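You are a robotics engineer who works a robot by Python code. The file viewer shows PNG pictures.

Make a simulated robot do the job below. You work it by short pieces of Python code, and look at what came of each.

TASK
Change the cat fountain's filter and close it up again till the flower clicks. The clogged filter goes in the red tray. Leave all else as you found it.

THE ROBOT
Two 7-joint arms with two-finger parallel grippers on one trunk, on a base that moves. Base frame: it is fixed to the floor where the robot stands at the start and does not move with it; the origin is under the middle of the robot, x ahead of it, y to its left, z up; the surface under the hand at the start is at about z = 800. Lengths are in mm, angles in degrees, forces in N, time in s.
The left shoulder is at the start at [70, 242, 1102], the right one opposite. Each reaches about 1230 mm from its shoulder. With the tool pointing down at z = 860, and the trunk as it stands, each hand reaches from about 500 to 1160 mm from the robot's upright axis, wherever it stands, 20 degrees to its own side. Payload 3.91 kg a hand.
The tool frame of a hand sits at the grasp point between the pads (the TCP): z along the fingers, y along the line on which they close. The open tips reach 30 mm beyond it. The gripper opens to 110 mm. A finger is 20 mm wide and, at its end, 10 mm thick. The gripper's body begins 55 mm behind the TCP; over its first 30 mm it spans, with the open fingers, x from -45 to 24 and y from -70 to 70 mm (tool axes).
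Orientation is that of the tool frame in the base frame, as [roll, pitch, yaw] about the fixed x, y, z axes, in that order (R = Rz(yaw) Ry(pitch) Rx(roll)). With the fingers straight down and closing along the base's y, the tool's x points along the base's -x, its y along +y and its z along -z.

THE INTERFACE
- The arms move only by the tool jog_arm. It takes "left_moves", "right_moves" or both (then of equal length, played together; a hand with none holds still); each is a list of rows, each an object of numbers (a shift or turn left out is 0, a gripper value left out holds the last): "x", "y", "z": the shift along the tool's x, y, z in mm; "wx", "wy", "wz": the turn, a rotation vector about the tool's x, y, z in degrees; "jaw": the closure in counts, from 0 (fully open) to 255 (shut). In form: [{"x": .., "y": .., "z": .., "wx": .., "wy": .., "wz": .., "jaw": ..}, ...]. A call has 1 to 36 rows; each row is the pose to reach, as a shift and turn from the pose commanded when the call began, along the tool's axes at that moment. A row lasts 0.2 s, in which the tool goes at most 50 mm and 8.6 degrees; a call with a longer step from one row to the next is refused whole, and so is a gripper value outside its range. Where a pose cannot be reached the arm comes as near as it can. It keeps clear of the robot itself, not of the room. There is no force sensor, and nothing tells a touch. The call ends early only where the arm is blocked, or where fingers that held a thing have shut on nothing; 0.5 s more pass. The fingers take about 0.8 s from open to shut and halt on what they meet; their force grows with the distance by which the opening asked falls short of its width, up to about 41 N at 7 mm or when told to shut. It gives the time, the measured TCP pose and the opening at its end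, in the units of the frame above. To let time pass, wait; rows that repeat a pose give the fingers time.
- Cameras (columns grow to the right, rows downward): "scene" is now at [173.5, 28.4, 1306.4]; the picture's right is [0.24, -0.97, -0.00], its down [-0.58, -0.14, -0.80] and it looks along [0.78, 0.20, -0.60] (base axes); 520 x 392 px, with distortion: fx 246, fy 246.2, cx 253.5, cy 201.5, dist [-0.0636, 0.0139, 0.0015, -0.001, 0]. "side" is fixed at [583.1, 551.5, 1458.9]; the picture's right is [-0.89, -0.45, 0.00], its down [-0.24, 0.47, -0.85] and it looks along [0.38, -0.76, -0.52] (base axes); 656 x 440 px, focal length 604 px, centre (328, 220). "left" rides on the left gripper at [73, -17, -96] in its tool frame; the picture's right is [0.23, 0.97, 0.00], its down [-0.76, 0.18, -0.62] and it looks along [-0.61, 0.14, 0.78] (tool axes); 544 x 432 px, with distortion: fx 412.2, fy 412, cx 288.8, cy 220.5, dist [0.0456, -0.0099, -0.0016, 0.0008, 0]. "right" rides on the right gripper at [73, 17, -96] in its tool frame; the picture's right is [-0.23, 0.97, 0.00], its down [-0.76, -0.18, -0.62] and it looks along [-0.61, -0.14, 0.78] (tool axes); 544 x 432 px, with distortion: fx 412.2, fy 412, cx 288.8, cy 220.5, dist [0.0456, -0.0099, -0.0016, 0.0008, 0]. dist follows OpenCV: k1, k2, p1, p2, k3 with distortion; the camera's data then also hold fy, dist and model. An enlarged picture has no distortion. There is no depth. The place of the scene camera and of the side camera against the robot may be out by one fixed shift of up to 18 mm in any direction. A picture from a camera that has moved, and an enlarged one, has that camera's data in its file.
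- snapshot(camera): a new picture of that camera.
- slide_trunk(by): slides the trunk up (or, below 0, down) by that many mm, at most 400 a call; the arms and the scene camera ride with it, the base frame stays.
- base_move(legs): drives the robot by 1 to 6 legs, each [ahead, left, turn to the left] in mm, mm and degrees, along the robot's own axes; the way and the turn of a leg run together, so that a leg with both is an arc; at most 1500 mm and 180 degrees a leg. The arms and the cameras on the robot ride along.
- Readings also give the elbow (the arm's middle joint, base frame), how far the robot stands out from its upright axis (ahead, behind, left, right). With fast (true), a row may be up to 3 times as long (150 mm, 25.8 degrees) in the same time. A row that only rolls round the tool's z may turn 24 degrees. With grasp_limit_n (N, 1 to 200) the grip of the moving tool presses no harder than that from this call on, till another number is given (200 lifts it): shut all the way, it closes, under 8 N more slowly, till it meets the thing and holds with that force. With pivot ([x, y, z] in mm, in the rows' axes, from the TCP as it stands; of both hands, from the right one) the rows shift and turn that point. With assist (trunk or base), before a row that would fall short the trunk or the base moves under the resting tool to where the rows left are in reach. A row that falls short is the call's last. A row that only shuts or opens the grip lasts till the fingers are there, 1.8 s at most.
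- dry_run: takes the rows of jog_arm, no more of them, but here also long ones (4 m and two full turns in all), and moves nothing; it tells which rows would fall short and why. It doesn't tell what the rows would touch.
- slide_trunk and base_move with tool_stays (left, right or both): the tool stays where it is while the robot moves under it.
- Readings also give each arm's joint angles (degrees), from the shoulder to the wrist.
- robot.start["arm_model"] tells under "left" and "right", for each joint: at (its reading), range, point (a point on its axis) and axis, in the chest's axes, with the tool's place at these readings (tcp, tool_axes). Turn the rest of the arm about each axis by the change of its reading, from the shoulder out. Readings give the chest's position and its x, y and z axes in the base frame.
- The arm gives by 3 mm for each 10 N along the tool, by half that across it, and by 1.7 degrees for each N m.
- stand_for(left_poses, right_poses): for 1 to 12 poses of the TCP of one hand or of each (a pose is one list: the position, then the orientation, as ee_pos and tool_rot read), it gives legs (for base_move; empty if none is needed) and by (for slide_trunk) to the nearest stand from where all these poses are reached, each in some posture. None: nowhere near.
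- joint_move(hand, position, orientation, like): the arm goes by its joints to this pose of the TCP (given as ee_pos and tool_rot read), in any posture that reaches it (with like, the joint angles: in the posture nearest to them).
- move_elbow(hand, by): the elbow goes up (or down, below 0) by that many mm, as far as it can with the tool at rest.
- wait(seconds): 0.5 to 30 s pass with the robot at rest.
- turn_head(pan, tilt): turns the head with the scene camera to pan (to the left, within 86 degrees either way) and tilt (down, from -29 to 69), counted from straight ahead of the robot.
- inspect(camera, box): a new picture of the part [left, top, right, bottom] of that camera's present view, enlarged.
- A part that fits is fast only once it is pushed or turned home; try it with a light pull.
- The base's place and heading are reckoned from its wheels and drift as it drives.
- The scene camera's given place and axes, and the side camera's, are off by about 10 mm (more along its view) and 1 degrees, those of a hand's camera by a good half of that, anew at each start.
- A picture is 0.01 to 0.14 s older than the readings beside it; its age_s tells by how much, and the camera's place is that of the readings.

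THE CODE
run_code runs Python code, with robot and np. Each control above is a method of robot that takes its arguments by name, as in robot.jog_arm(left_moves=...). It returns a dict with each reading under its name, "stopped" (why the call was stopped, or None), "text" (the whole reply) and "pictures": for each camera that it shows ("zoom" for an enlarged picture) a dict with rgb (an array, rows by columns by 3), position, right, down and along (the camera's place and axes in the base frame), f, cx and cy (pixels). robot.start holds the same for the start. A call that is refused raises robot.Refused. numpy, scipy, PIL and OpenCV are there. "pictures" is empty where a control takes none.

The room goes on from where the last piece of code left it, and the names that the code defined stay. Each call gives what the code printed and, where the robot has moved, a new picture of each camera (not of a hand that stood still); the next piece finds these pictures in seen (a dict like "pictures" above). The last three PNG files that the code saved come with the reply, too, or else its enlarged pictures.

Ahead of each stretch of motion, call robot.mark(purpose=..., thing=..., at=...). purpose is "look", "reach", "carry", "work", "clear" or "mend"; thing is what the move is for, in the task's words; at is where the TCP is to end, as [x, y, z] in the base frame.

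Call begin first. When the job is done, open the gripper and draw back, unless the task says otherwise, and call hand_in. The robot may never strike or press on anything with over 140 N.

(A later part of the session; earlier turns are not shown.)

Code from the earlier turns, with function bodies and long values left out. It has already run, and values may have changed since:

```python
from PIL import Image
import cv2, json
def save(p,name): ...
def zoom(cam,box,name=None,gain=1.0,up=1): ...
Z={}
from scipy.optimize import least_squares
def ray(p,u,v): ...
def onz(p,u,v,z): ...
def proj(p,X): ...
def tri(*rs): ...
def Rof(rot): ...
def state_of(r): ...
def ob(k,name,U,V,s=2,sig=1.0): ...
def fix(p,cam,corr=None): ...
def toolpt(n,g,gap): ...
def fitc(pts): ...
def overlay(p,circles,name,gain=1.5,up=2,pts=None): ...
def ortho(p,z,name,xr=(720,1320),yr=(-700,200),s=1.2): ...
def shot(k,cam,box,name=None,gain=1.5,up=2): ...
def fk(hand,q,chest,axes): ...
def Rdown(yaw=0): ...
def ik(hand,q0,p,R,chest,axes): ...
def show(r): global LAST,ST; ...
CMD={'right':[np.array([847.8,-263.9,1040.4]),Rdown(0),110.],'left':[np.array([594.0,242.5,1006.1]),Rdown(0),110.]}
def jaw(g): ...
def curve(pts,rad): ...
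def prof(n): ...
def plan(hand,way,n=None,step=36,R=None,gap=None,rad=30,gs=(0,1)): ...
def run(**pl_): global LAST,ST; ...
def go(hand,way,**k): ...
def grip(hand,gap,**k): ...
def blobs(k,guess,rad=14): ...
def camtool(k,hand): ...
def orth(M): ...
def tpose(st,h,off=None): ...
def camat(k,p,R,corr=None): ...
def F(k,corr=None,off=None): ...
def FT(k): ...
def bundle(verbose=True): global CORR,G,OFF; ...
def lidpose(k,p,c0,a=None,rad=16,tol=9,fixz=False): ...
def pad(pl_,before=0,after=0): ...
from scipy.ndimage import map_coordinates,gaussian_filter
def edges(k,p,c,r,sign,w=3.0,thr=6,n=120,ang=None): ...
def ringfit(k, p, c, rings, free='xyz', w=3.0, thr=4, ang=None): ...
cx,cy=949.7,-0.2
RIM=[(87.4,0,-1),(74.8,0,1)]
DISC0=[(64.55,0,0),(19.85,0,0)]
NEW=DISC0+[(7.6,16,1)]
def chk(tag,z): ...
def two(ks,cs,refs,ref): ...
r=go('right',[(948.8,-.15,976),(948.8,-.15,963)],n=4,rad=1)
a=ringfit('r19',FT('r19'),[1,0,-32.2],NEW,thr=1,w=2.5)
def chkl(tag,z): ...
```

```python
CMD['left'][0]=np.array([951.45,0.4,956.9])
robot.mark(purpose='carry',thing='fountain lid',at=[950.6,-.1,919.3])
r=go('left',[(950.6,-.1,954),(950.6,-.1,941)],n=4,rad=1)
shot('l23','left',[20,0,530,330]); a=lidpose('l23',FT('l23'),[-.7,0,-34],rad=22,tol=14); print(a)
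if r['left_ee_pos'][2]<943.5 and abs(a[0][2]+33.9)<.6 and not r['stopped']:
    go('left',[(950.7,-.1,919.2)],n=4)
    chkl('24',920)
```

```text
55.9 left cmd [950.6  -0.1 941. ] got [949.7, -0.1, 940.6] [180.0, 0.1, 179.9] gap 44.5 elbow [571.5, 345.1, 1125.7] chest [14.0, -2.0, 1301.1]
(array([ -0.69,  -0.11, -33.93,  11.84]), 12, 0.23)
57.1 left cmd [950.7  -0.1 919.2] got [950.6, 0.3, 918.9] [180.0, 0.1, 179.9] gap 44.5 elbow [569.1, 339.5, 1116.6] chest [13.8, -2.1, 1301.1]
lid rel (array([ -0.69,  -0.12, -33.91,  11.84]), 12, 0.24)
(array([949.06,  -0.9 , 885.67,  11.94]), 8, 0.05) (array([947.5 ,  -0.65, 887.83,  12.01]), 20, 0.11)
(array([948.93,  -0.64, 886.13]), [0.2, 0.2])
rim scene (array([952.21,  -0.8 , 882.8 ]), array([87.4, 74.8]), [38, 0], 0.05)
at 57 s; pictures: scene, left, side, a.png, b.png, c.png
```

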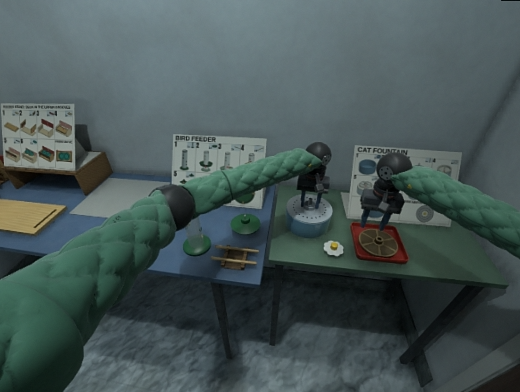

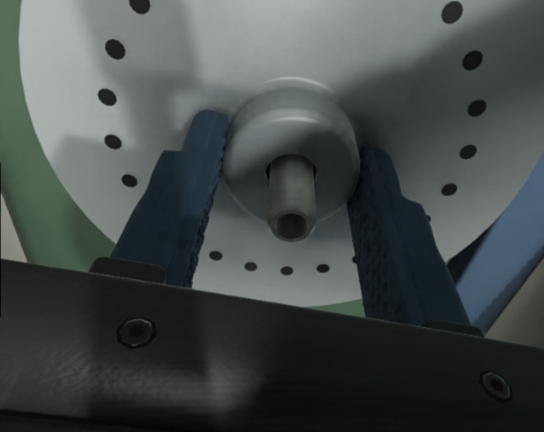

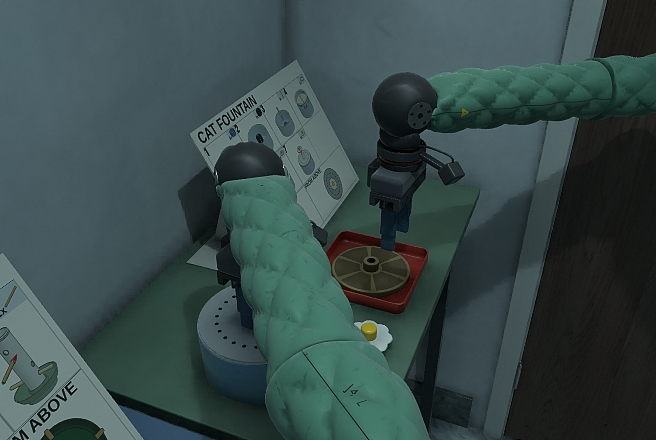

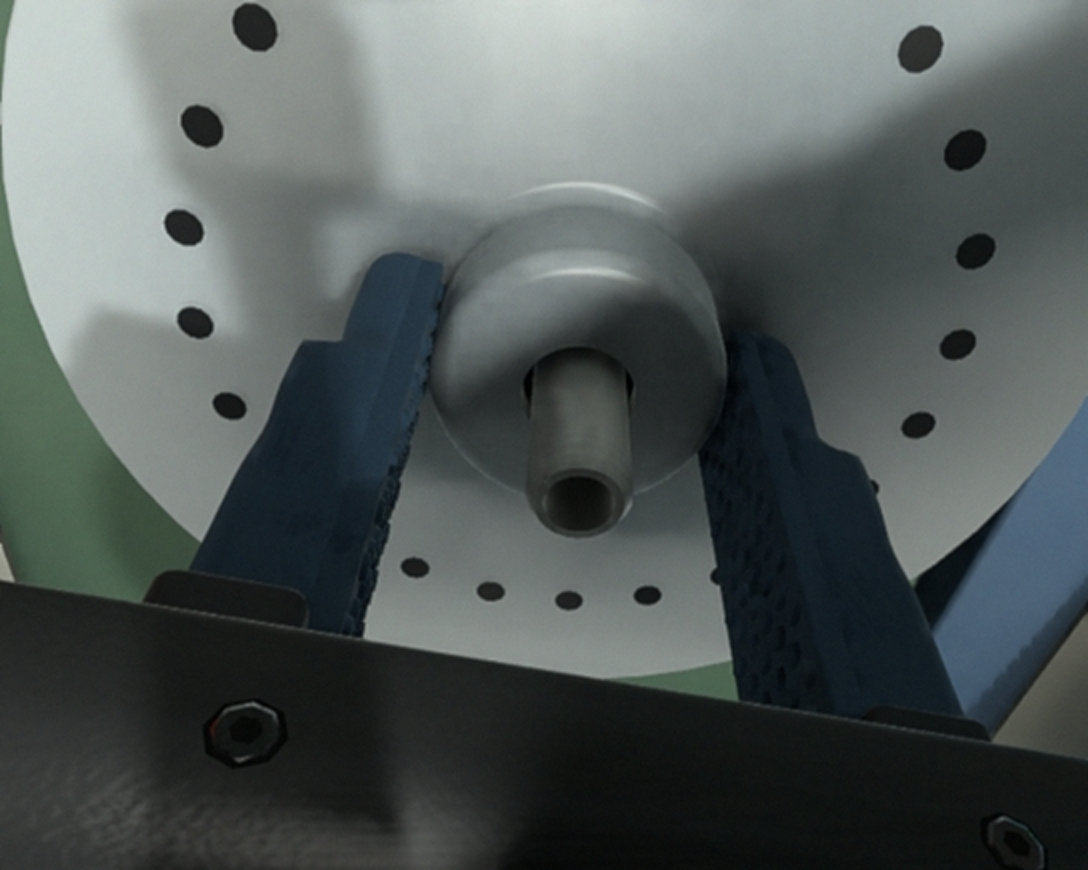

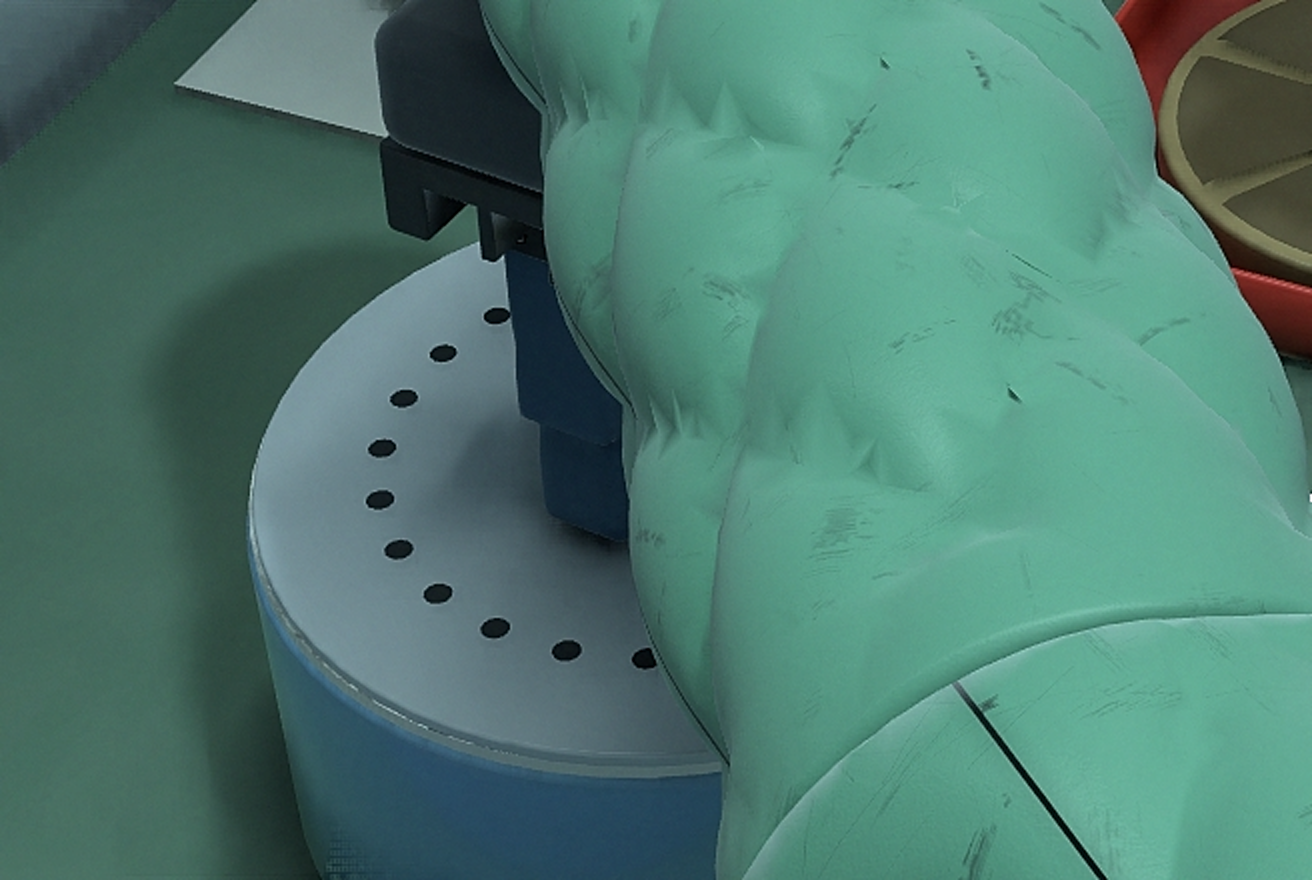

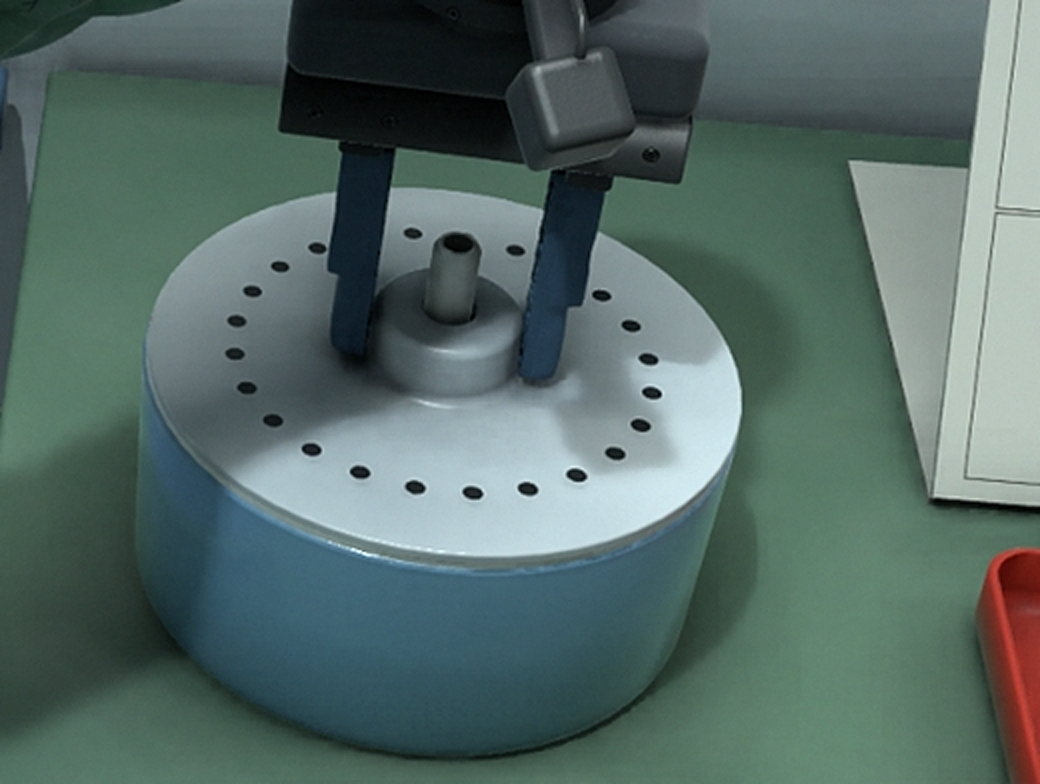

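```python
robot.mark(purpose='clear',thing='fountain lid',at=[620,215,1010])
grip('left',68)
robot.mark(purpose='reach',thing='flower',at=[825,-105.5,847.5])
run(left=pad(plan('left',[(950.7,-.1,1000),(620,215,1010)],n=16,rad=26,gap=110,gs=(.15,.8)),0,0),right=pad(plan('right',[(825.5,-108,910),(825.3,-105.5,876)],n=7,rad=25),9,0))
shot('r25','right',[60,0,540,330],'a.png',1.3); shot('si25','side',[180,260,340,410],'b.png',1.6)
print('lid side',lidpose('si25',F('si25'),[cx,cy,886.2],a=11.9,rad=10))
Image.fromarray(cv2.resize(np.clip(Z['r3f']['rgb']*1.3,0,255).astype(np.uint8),None,fx=2,fy=2,interpolation=cv2.INTER_CUBIC)).save('c.png')
```

```text
57.9 left cmd [950.7  -0.1 919.2] got [950.9, 0.1, 918.1] [180.0, 0.0, 179.9] gap 68.2 elbow [570.1, 341.1, 1114.4] chest [13.9, -2.1, 1301.1]
62.1 left cmd [ 620.  215. 1010.] got [620.5, 214.7, 1010.6] [-179.8, -0.1, 180.0] gap 110.0 elbow [378.0, 650.4, 1128.0] chest [11.9, 1.0, 1300.5]
62.1 right cmd [ 825.3 -105.5  876. ] got [825.3, -103.8, 874.6] [-179.9, -0.1, -180.0] gap 47.9 elbow [504.6, -497.4, 1090.8] chest [11.9, 1.0, 1300.5]
lid side (array([948.83,  -0.5 , 886.07,  11.9 ]), 24, 0.18)
at 62 s; pictures: scene, right, left, side, a.png, b.png, c.png
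```

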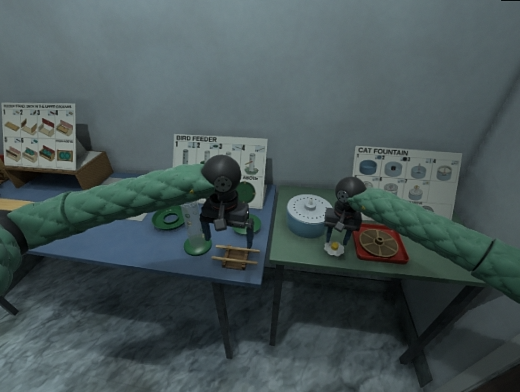

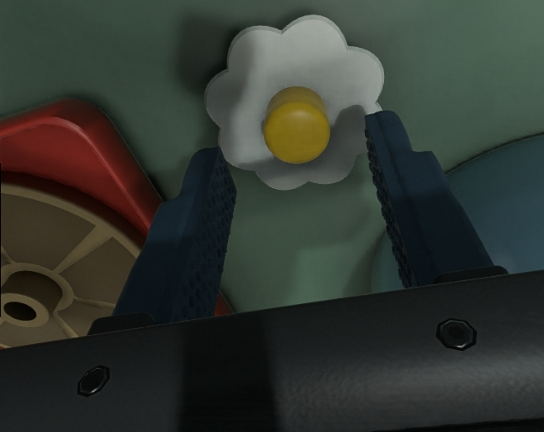

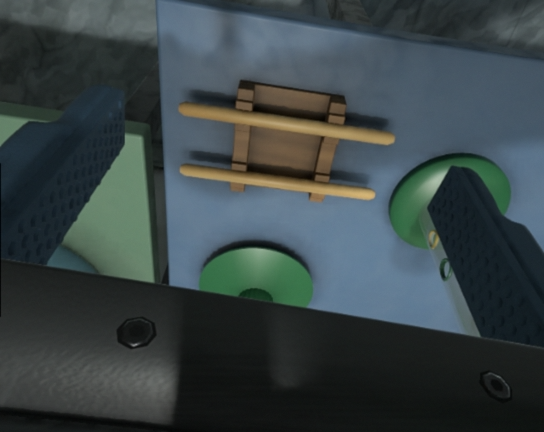

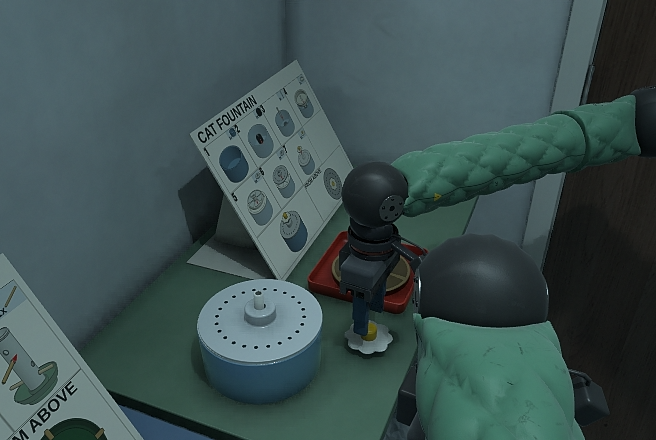

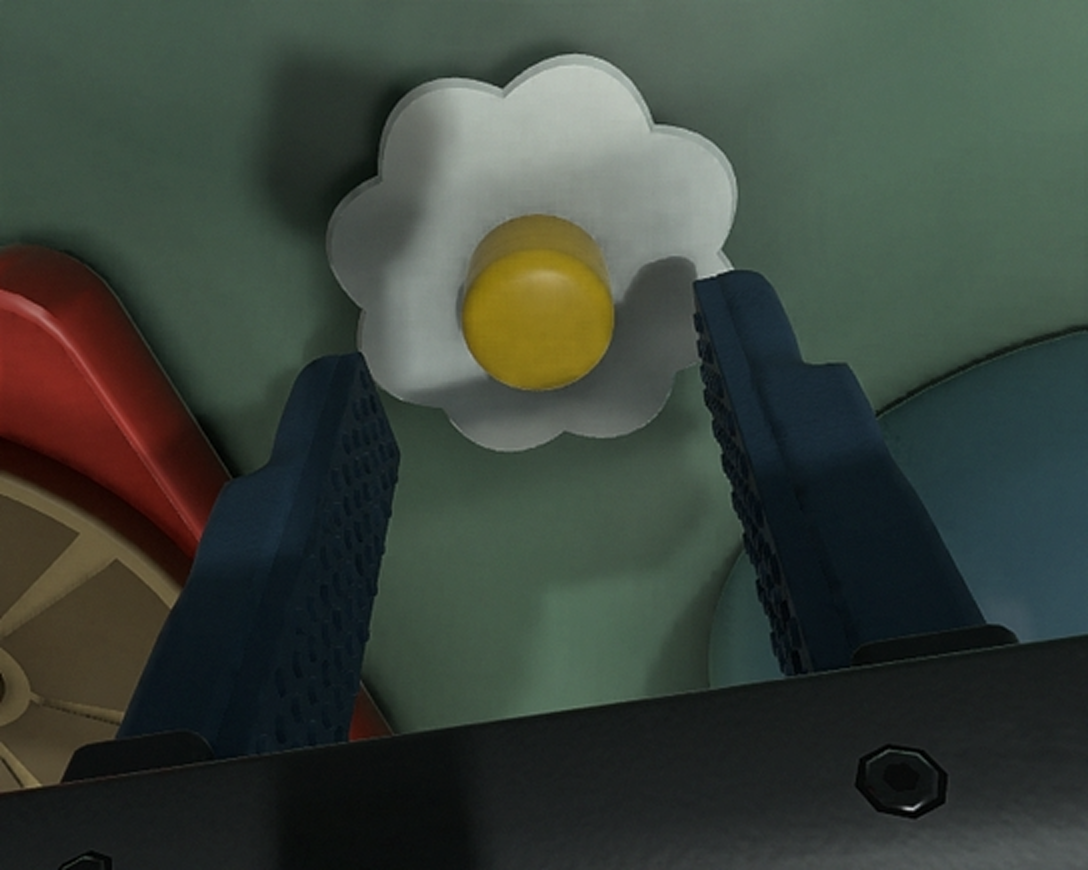

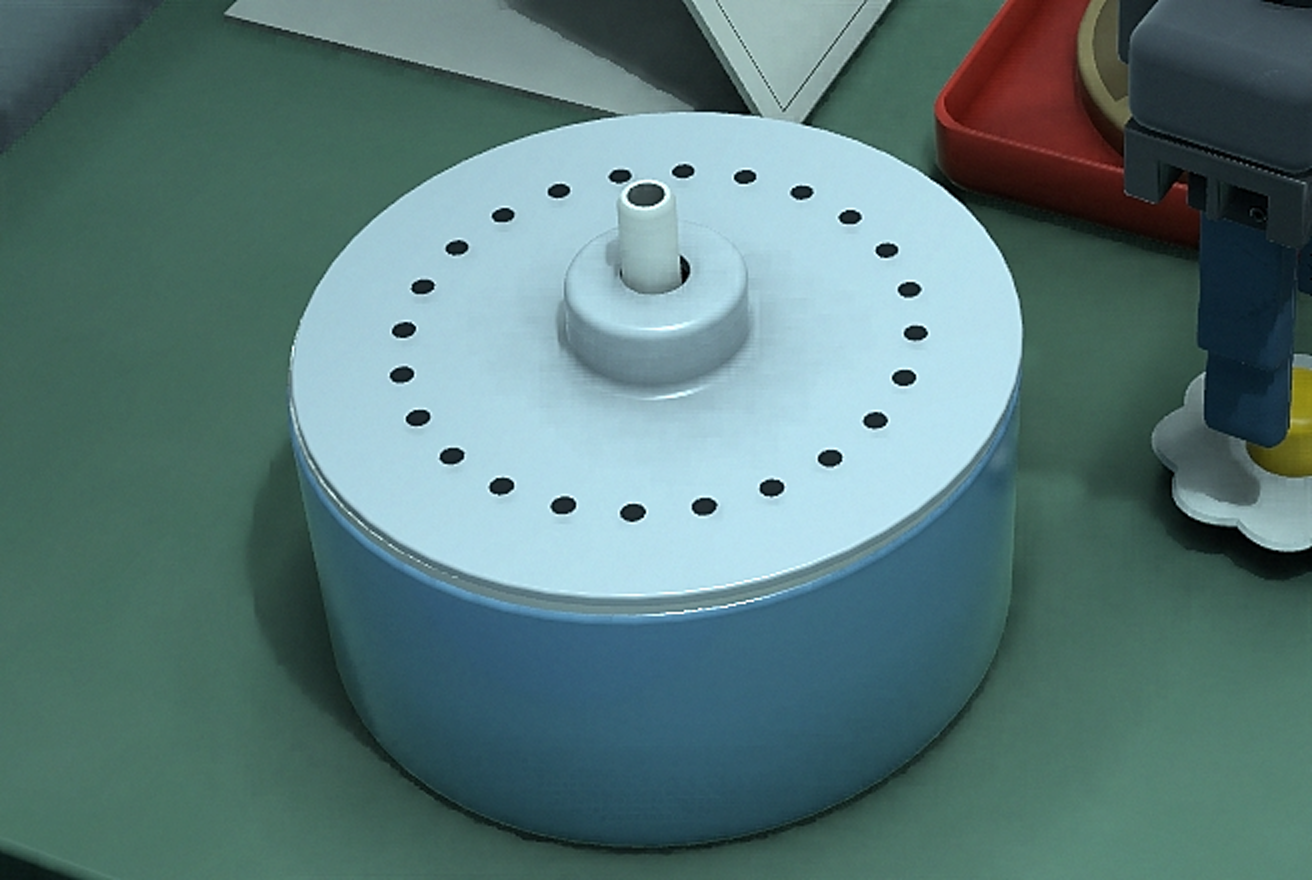

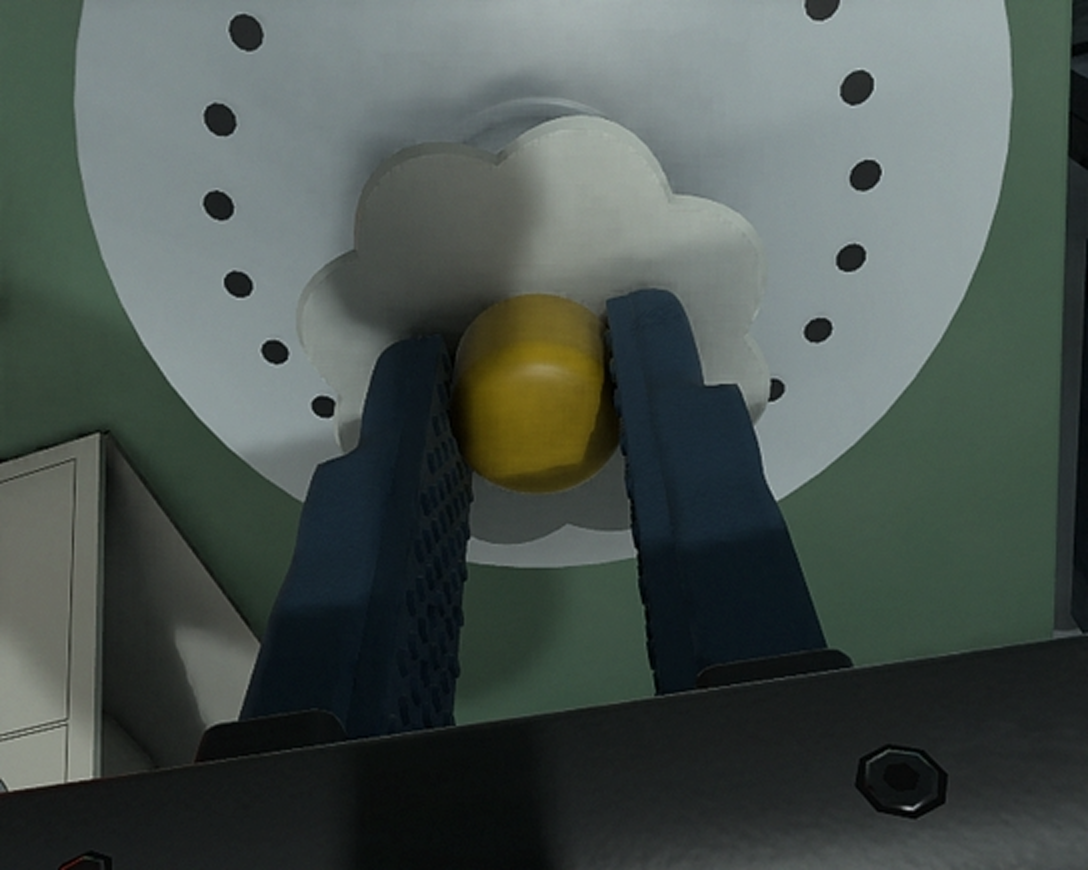

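```python
N0=np.array([onz(FT('r3f'),(u+.5)/2,(v+.5)/2,-33.5) for u,v in [(502,152),(673,194),(356,251),(567,524)]])
def flshift(k,uv):
    s=least_squares(lambda d:(proj(FT(k),N0+d)-(np.array(uv)+.5)/2).ravel(),np.zeros(3)); return s.x,np.abs(s.fun).max()
d,e=flshift('r25',[(505,88),(653,124),(378,175),(564,431)]); print(d,e)
assert abs(d[2]+28.5)<2.5 and np.abs(d[:2]).max()<3
T=CMD['right'][0]+d
robot.mark(purpose='reach',thing='flower',at=T.tolist())
go('right',[T],n=4); grip('right',0)
shot('r26','right',[60,0,540,330],'a.png',1.3)
```

```text
[ -1.3    0.19 -27.27] 0.7154834958854508
63.4 right cmd [ 824.   -105.31  848.73] got [824.2, -105.5, 848.2] [-179.9, -0.1, -180.0] gap 47.9 elbow [497.3, -492.5, 1077.9] chest [12.0, 1.1, 1300.5]
64.0 right cmd [ 824.   -105.31  848.73] got [824.4, -105.3, 848.1] [-179.7, -0.2, 180.0] gap 23.0 elbow [496.7, -490.5, 1079.9] chest [11.9, 1.0, 1300.5]
at 64 s; pictures: scene, right, side, a.png
```

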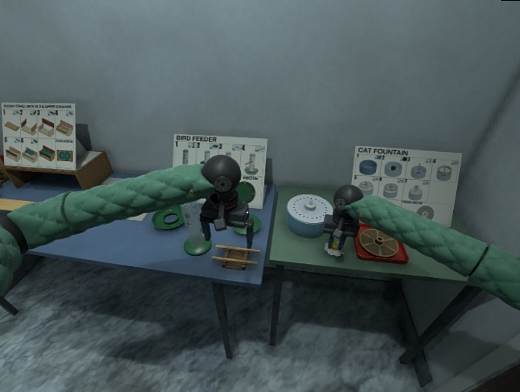

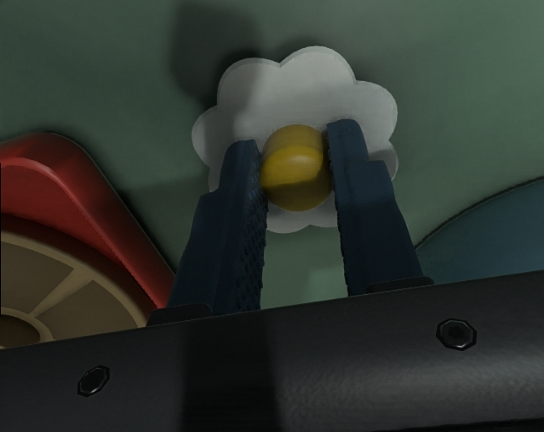

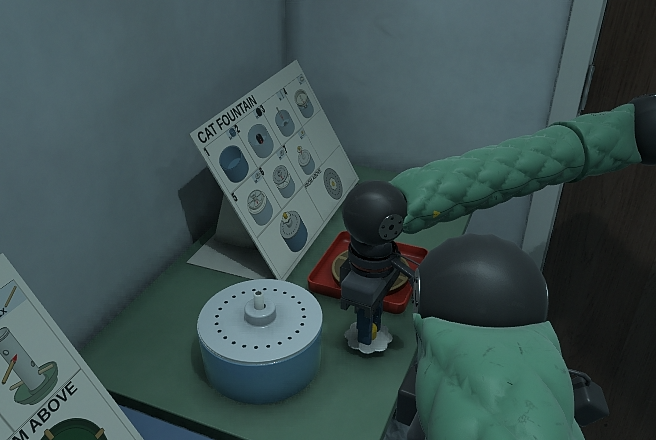

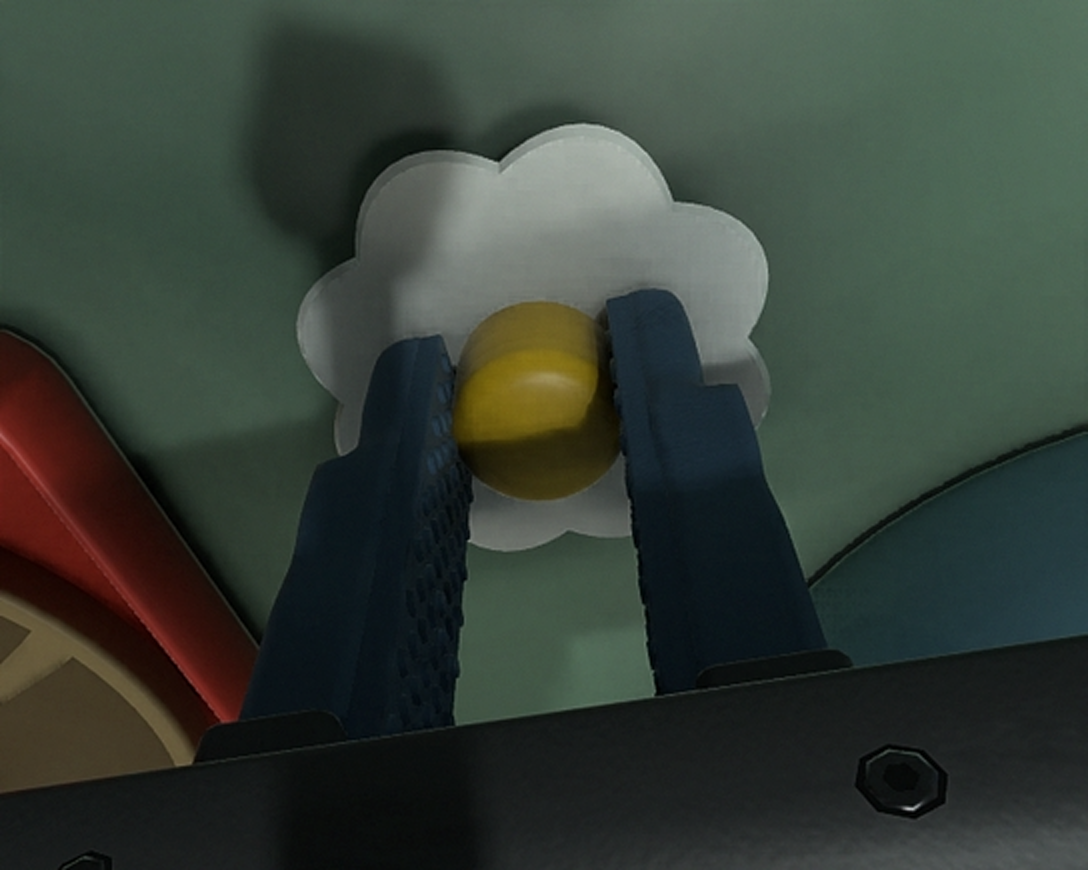

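```python
dF,e=flshift('r26',[(502,161),(675,202),(356,259),(569,531)]); print(dF,e)
robot.mark(purpose='carry',thing='flower',at=[948.6,-.6,980])
go('right',[(T[0],T[1],915),(880,-60,998),(948.4,-.8,998),(948.4,-.8,981)],n=14,rad=35)
shot('r27','right',[60,0,540,330],'a.png',1.3); shot('si27','side',[205,268,315,342],'b.png',1.7); shot('sc27','scene',[285,180,345,225],'c.png',1.7)
print('lid rel',lidpose('r27',FT('r27'),[0,0,-95],a=11.9))
print('ref',lidpose('r2f',FT('r2f'),[0,0,-74.6]),lidpose('r3f',FT('r3f'),[0,0,-84.6]))
print('side lid then/now',lidpose('siRefB',F('siRefB'),[cx,cy,886.2],rad=10,fixz=True),lidpose('si25',F('si25'),[cx,cy,886.2],a=11.9,rad=10,fixz=True))
```

```text
[ 0.7  -0.02  1.22] 0.5418958880887317
67.1 right cmd [948.4  -0.8 981. ] got [947.8, -1.7, 979.9] [-180.0, 0.2, -179.9] gap 23.0 elbow [582.7, -353.4, 1157.5] chest [13.5, 2.3, 1301.3]
lid rel (array([  1.3 ,   0.94, -94.16,  11.91]), 8, 0.11)
ref (array([  0.39,   0.57, -74.79,  12.08]), 11, 0.18) (array([ -0.27,   0.67, -84.1 ,  12.18]), 10, 0.08)
side lid then/now (array([949.7 ,  -0.51, 886.18,  12.19]), 18, 0.19) (array([948.74,  -0.38, 886.2 ,  11.9 ]), 24, 0.18)
at 67 s; pictures: scene, right, side, a.png, b.png, c.png
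```

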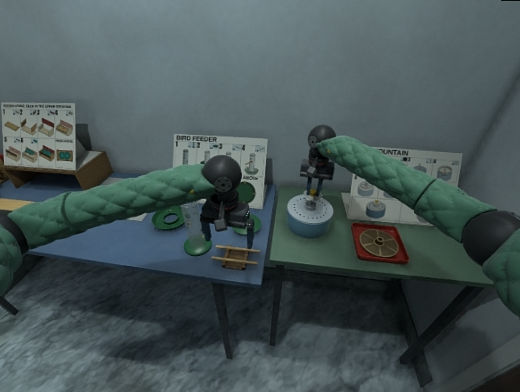

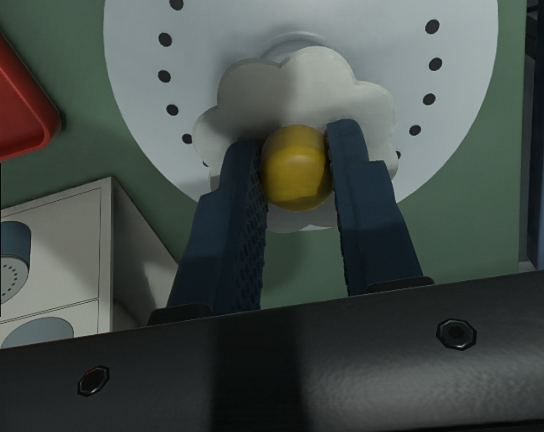

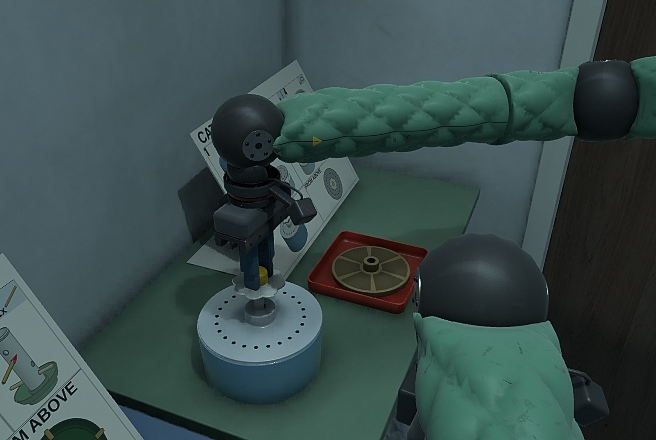

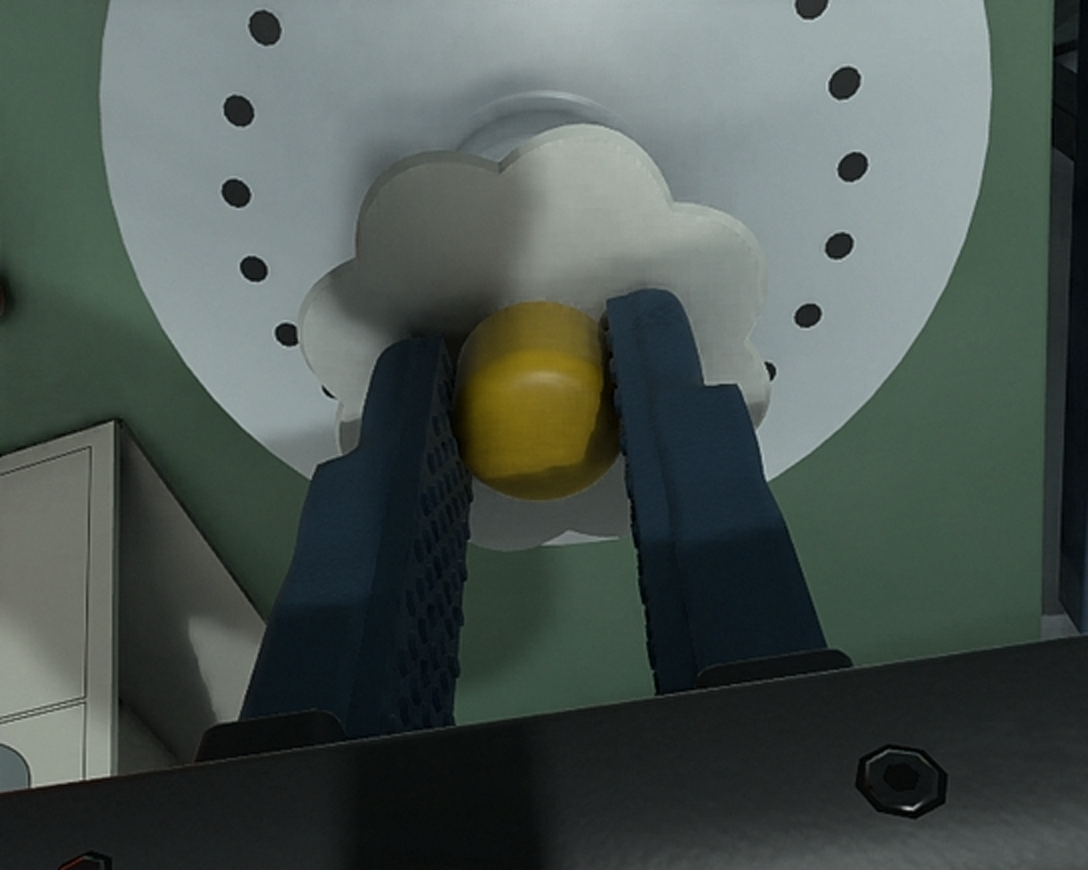

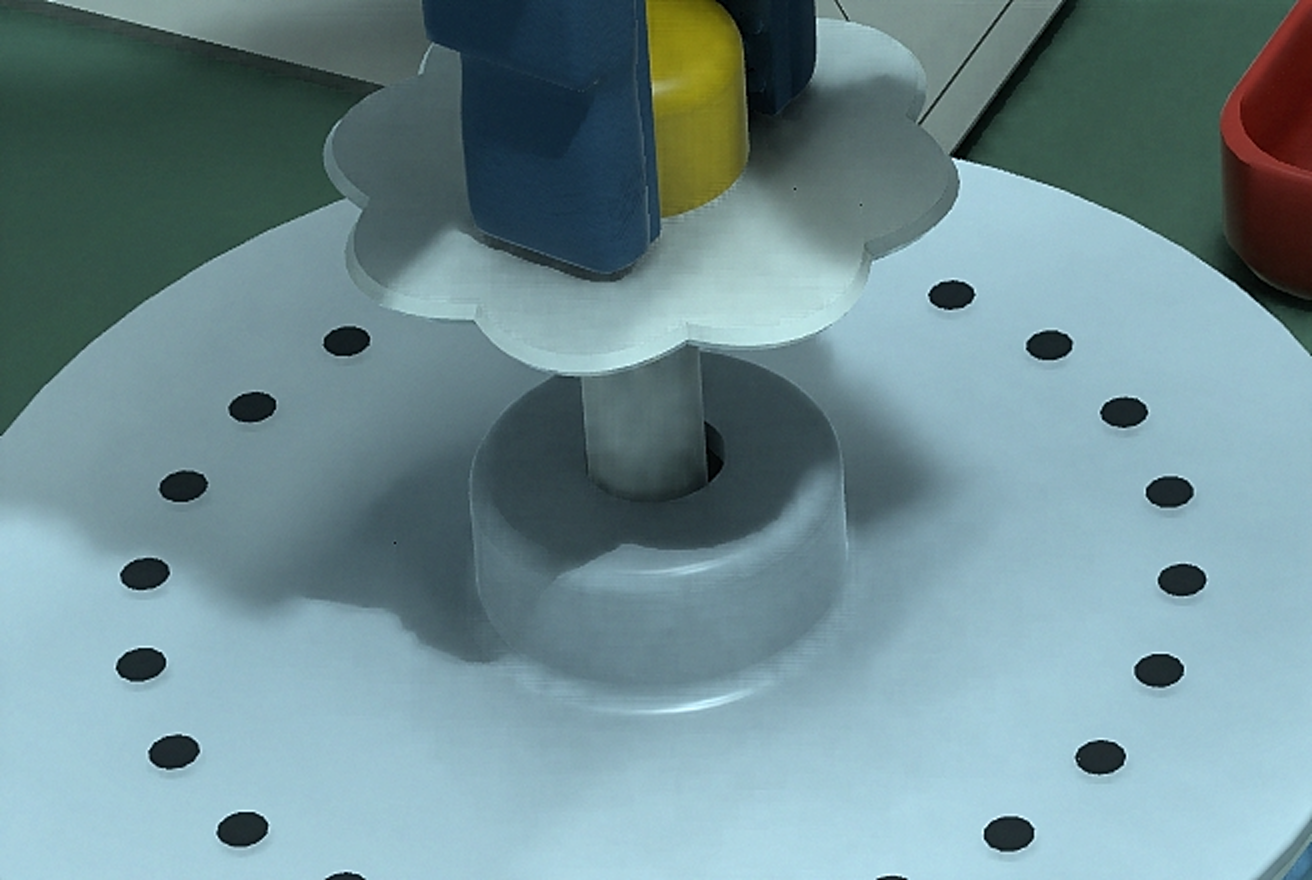

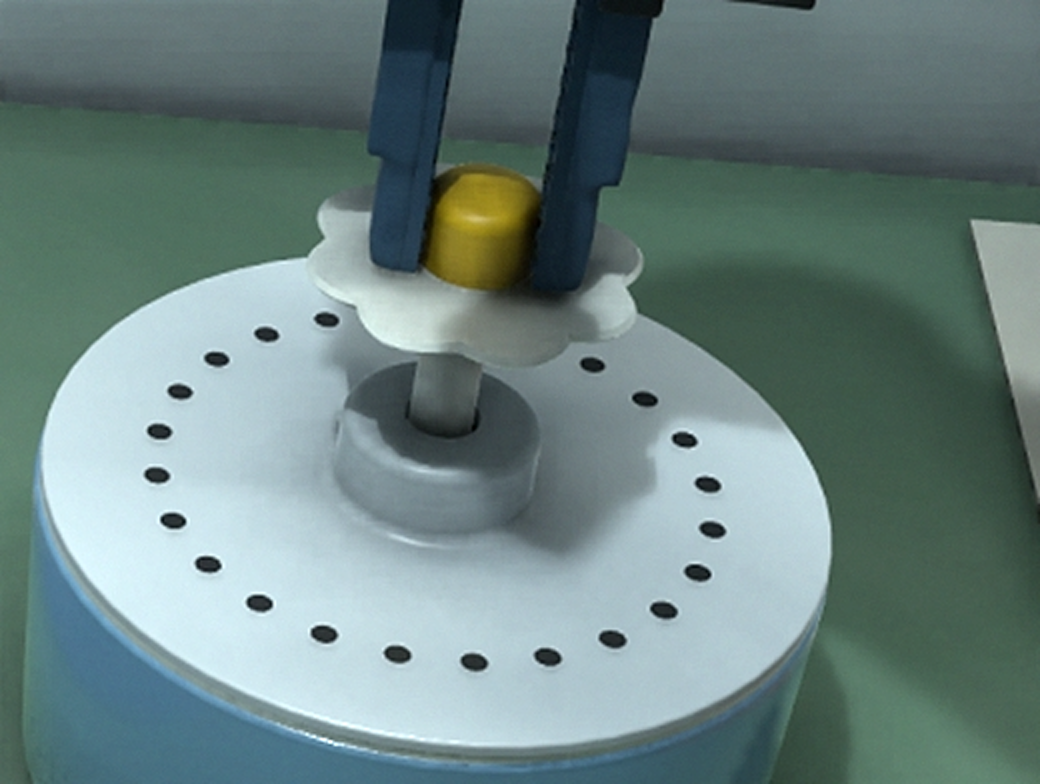

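```python
A=np.array([onz(F('siRef'),u+.5,v+.5,926.5) for u,v in [(239,230),(342,240),(433,197)]])
B=np.array([onz(F('si27'),(u+.5)/2,(v+.5)/2,926.5+20.6) for u,v in [(474,319),(688,342),(870,258)]])
print(A-B,(A-B).mean(0))
```

```text
[[  0.96   0.08 -20.6 ]
 [  1.75  -0.13 -20.6 ]
 [  1.59  -0.42 -20.6 ]] [  1.43  -0.15 -20.6 ]
at 67 s; pictures: none, as the robot has not moved
```

```python
P=CMD['right'][0]+[1.5,0.2,0]; zseat=P[2]-20.6
robot.mark(purpose='work',thing='flower',at=[P[0],P[1],zseat])
r=go('right',[P+[0,0,-2.5],P+[0,0,-13]],n=4,rad=1)
shot('r28','right',[60,0,540,330],'a.png',1.3); a=lidpose('r28',FT('r28'),[0,.6,-82],a=11.9); print(a)
if a[0][2]>-82.6 and not r['stopped']:
    go('right',[(P[0],P[1],zseat-6)],n=4)
    shot('r29','right',[60,0,540,330],'a.png',1.3); print(lidpose('r29',FT('r29'),[0,.6,-74],a=11.9))
shot('si29','side',[205,268,315,342],'b.png',1.7)
Image.fromarray(cv2.resize(np.clip(Z['siRef']['rgb']*1.7,0,255).astype(np.uint8),None,fx=2,fy=2,interpolation=cv2.INTER_CUBIC)).save('c.png')
```

```text
68.3 right cmd [949.9  -0.6 968. ] got [949.6, -0.1, 966.1] [-180.0, 0.2, -179.9] gap 23.0 elbow [581.2, -351.5, 1153.5] chest [13.4, 2.5, 1301.3]
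(array([ -0.07,  -0.67, -81.11,  11.88]), 10, 0.11)
69.2 right cmd [949.9  -0.6 954.4] got [947.9, 0.3, 959.8] [-179.9, 0.2, -179.9] gap 23.0 elbow [577.8, -351.4, 1145.3] chest [13.0, 2.6, 1301.5]
(array([  0.62,  -0.43, -74.34,  11.84]), 11, 0.17)
at 69 s; pictures: scene, right, side, a.png, b.png, c.png
```

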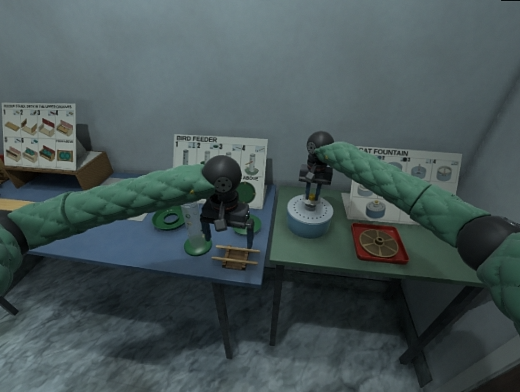

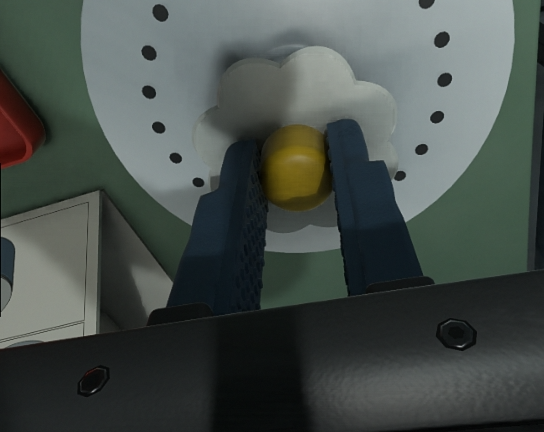

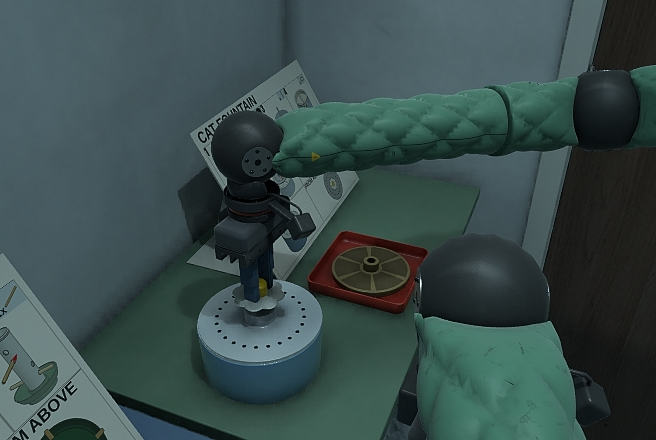

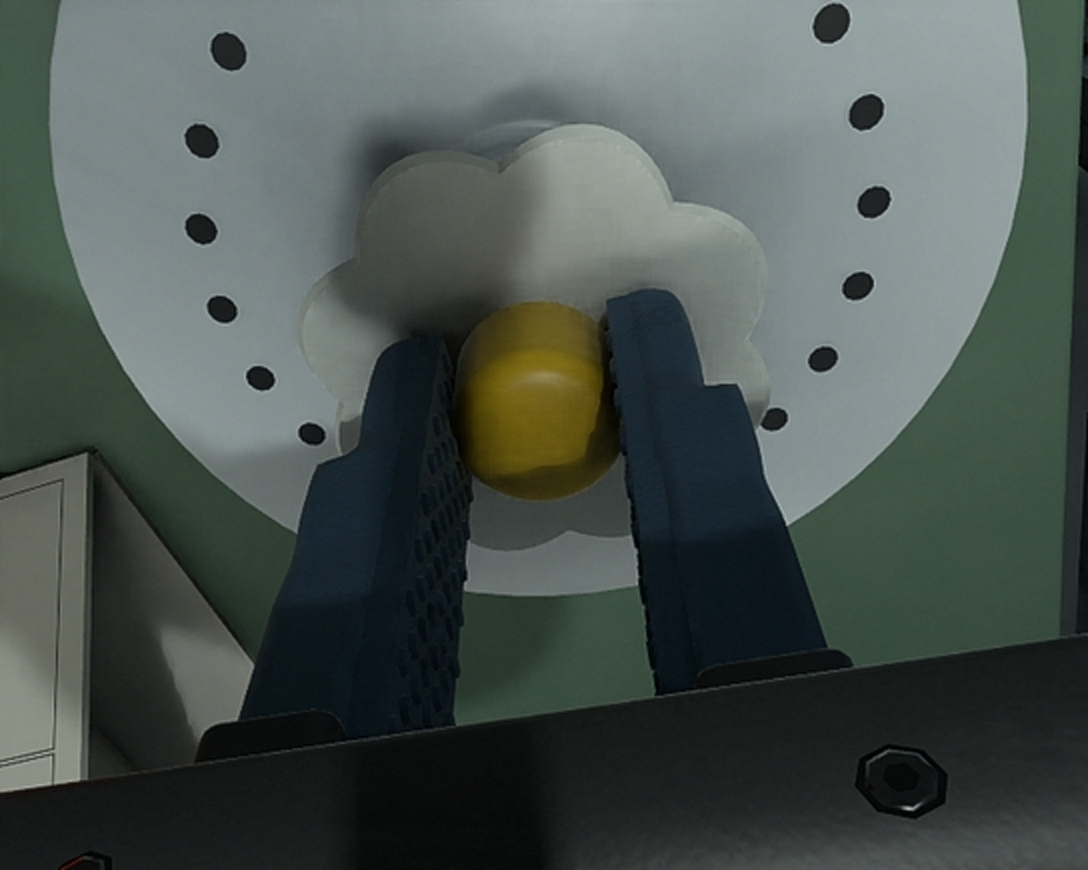

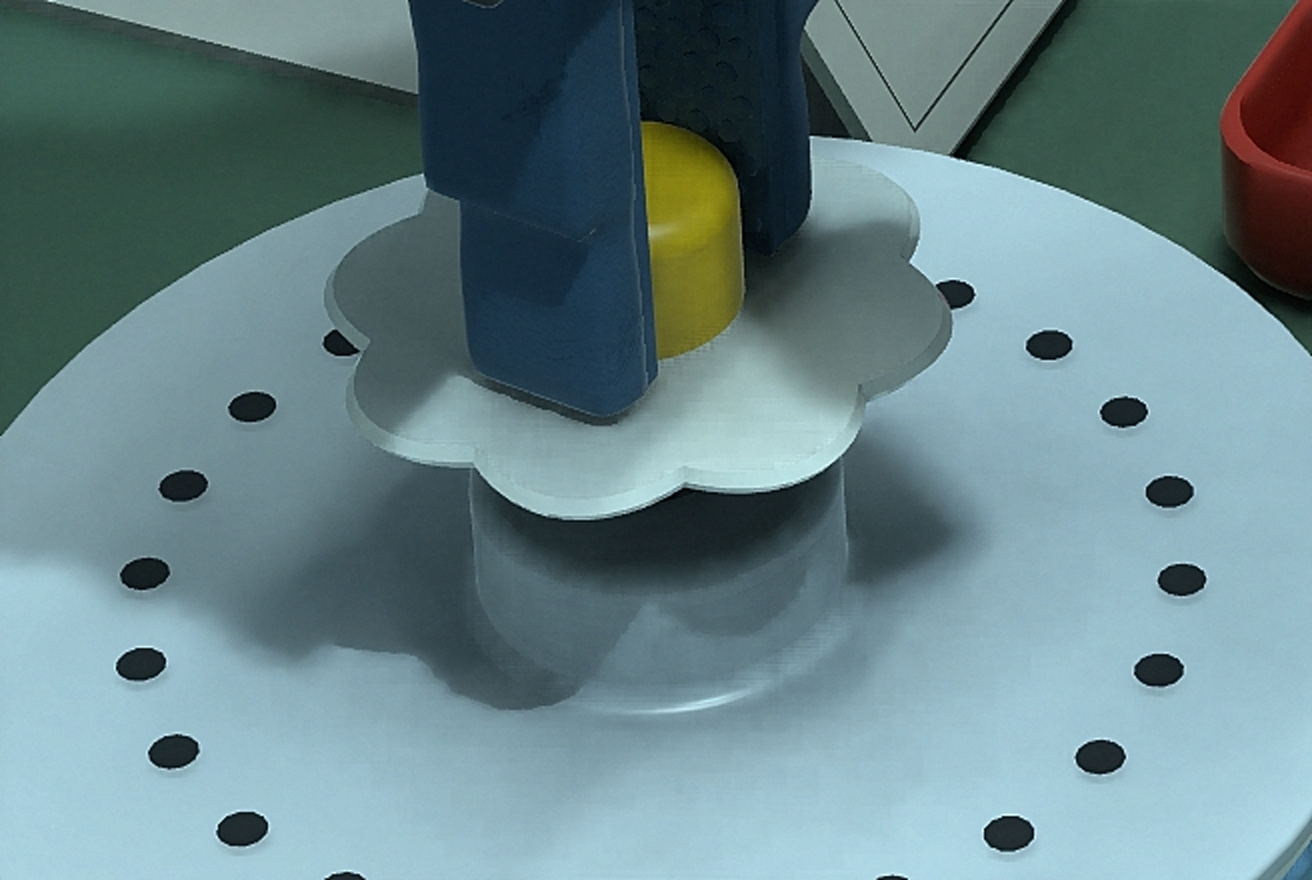

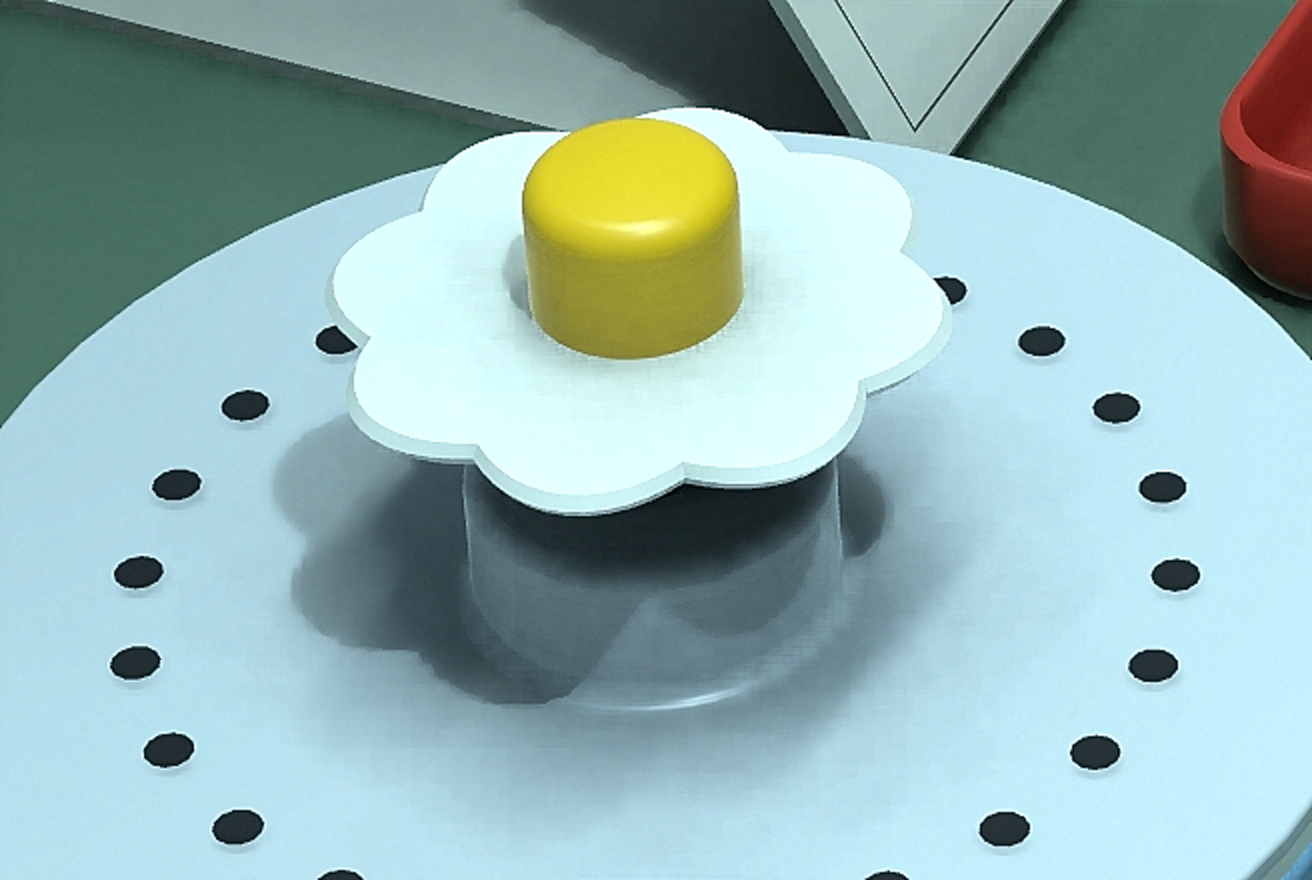

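```python
shot('sc29','scene',[275,160,355,240]); 
print(lidpose('sc2',F('sc2'),[cx,cy,886.2],rad=7,tol=5,fixz=True),lidpose('sc29',F('sc29'),[cx,cy,886.2],a=11.9,rad=7,tol=5,fixz=True))
def outline(k,p,z,c,ts):
    im=gaussian_filter(np.asarray(Z[k]['rgb']).astype(float).mean(2),.7); rs=np.linspace(28,39,111); out=[]
    for t in np.radians(ts):
        X=np.c_[c[0]+rs*np.cos(t),c[1]+rs*np.sin(t),z+0*rs]; q=proj(p,X); v=map_coordinates(im,[q[:,1]-.5,q[:,0]-.5],order=3,prefilter=False)
        g=np.abs(np.gradient(v)); i=np.argmax(g); out.append((rs[i],g[i]))
    return np.array(out)
def shiftof(k0,k1,z=926.3):
    ts=np.arange(0,360,2.); a=outline(k0,F(k0),z,(cx,cy),ts); b=outline(k1,F(k1),z,(cx,cy),ts); d=b[:,0]-a[:,0]
    ok=(a[:,1]>.8)&(b[:,1]>.8)&(np.abs(d)<2.5); t=np.radians(ts[ok])
    s=least_squares(lambda x:x[0]*np.cos(t)+x[1]*np.sin(t)-d[ok],[0,0],loss='cauchy',f_scale=.2); return s.x,ok.sum(),np.median(np.abs(s.fun))
def fl3(ksi,ksc):
    s1=shiftof('siRef',ksi); s2=shiftof('sc2',ksc)
    l0=lidpose('sc2',F('sc2'),[cx,cy,886.2],rad=7,tol=5,fixz=True)[0]; l1=lidpose(ksc,F(ksc),[cx,cy,886.2],a=11.9,rad=7,tol=5,fixz=True)[0]
    e=(l1-l0)[:2]-[-.96,.13]; c=np.array([cx,cy,926.3]); print(s1,s2,e)
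    return two([ksi,ksc],[c+[*s1[0],0],c+[*(s2[0]-e),0]],[c,c],c)[0]-c
print('flower now minus start',fl3('si29','sc29'))
```

```text
(array([949.61,  -0.51, 886.2 ,  12.22]), 19, 0.19) (array([949.16,  -0.55, 886.5 ,  11.96]), 19, 0.21)
(array([-0.37,  0.58]), np.int64(132), np.float64(0.23907574868639167)) (array([-0.08,  0.34]), np.int64(87), np.float64(0.3439377428913137)) [ 0.51 -0.17]
flower now minus start [-0.32  0.48 -0.15]
at 69 s; pictures: 155_zoom.png
```

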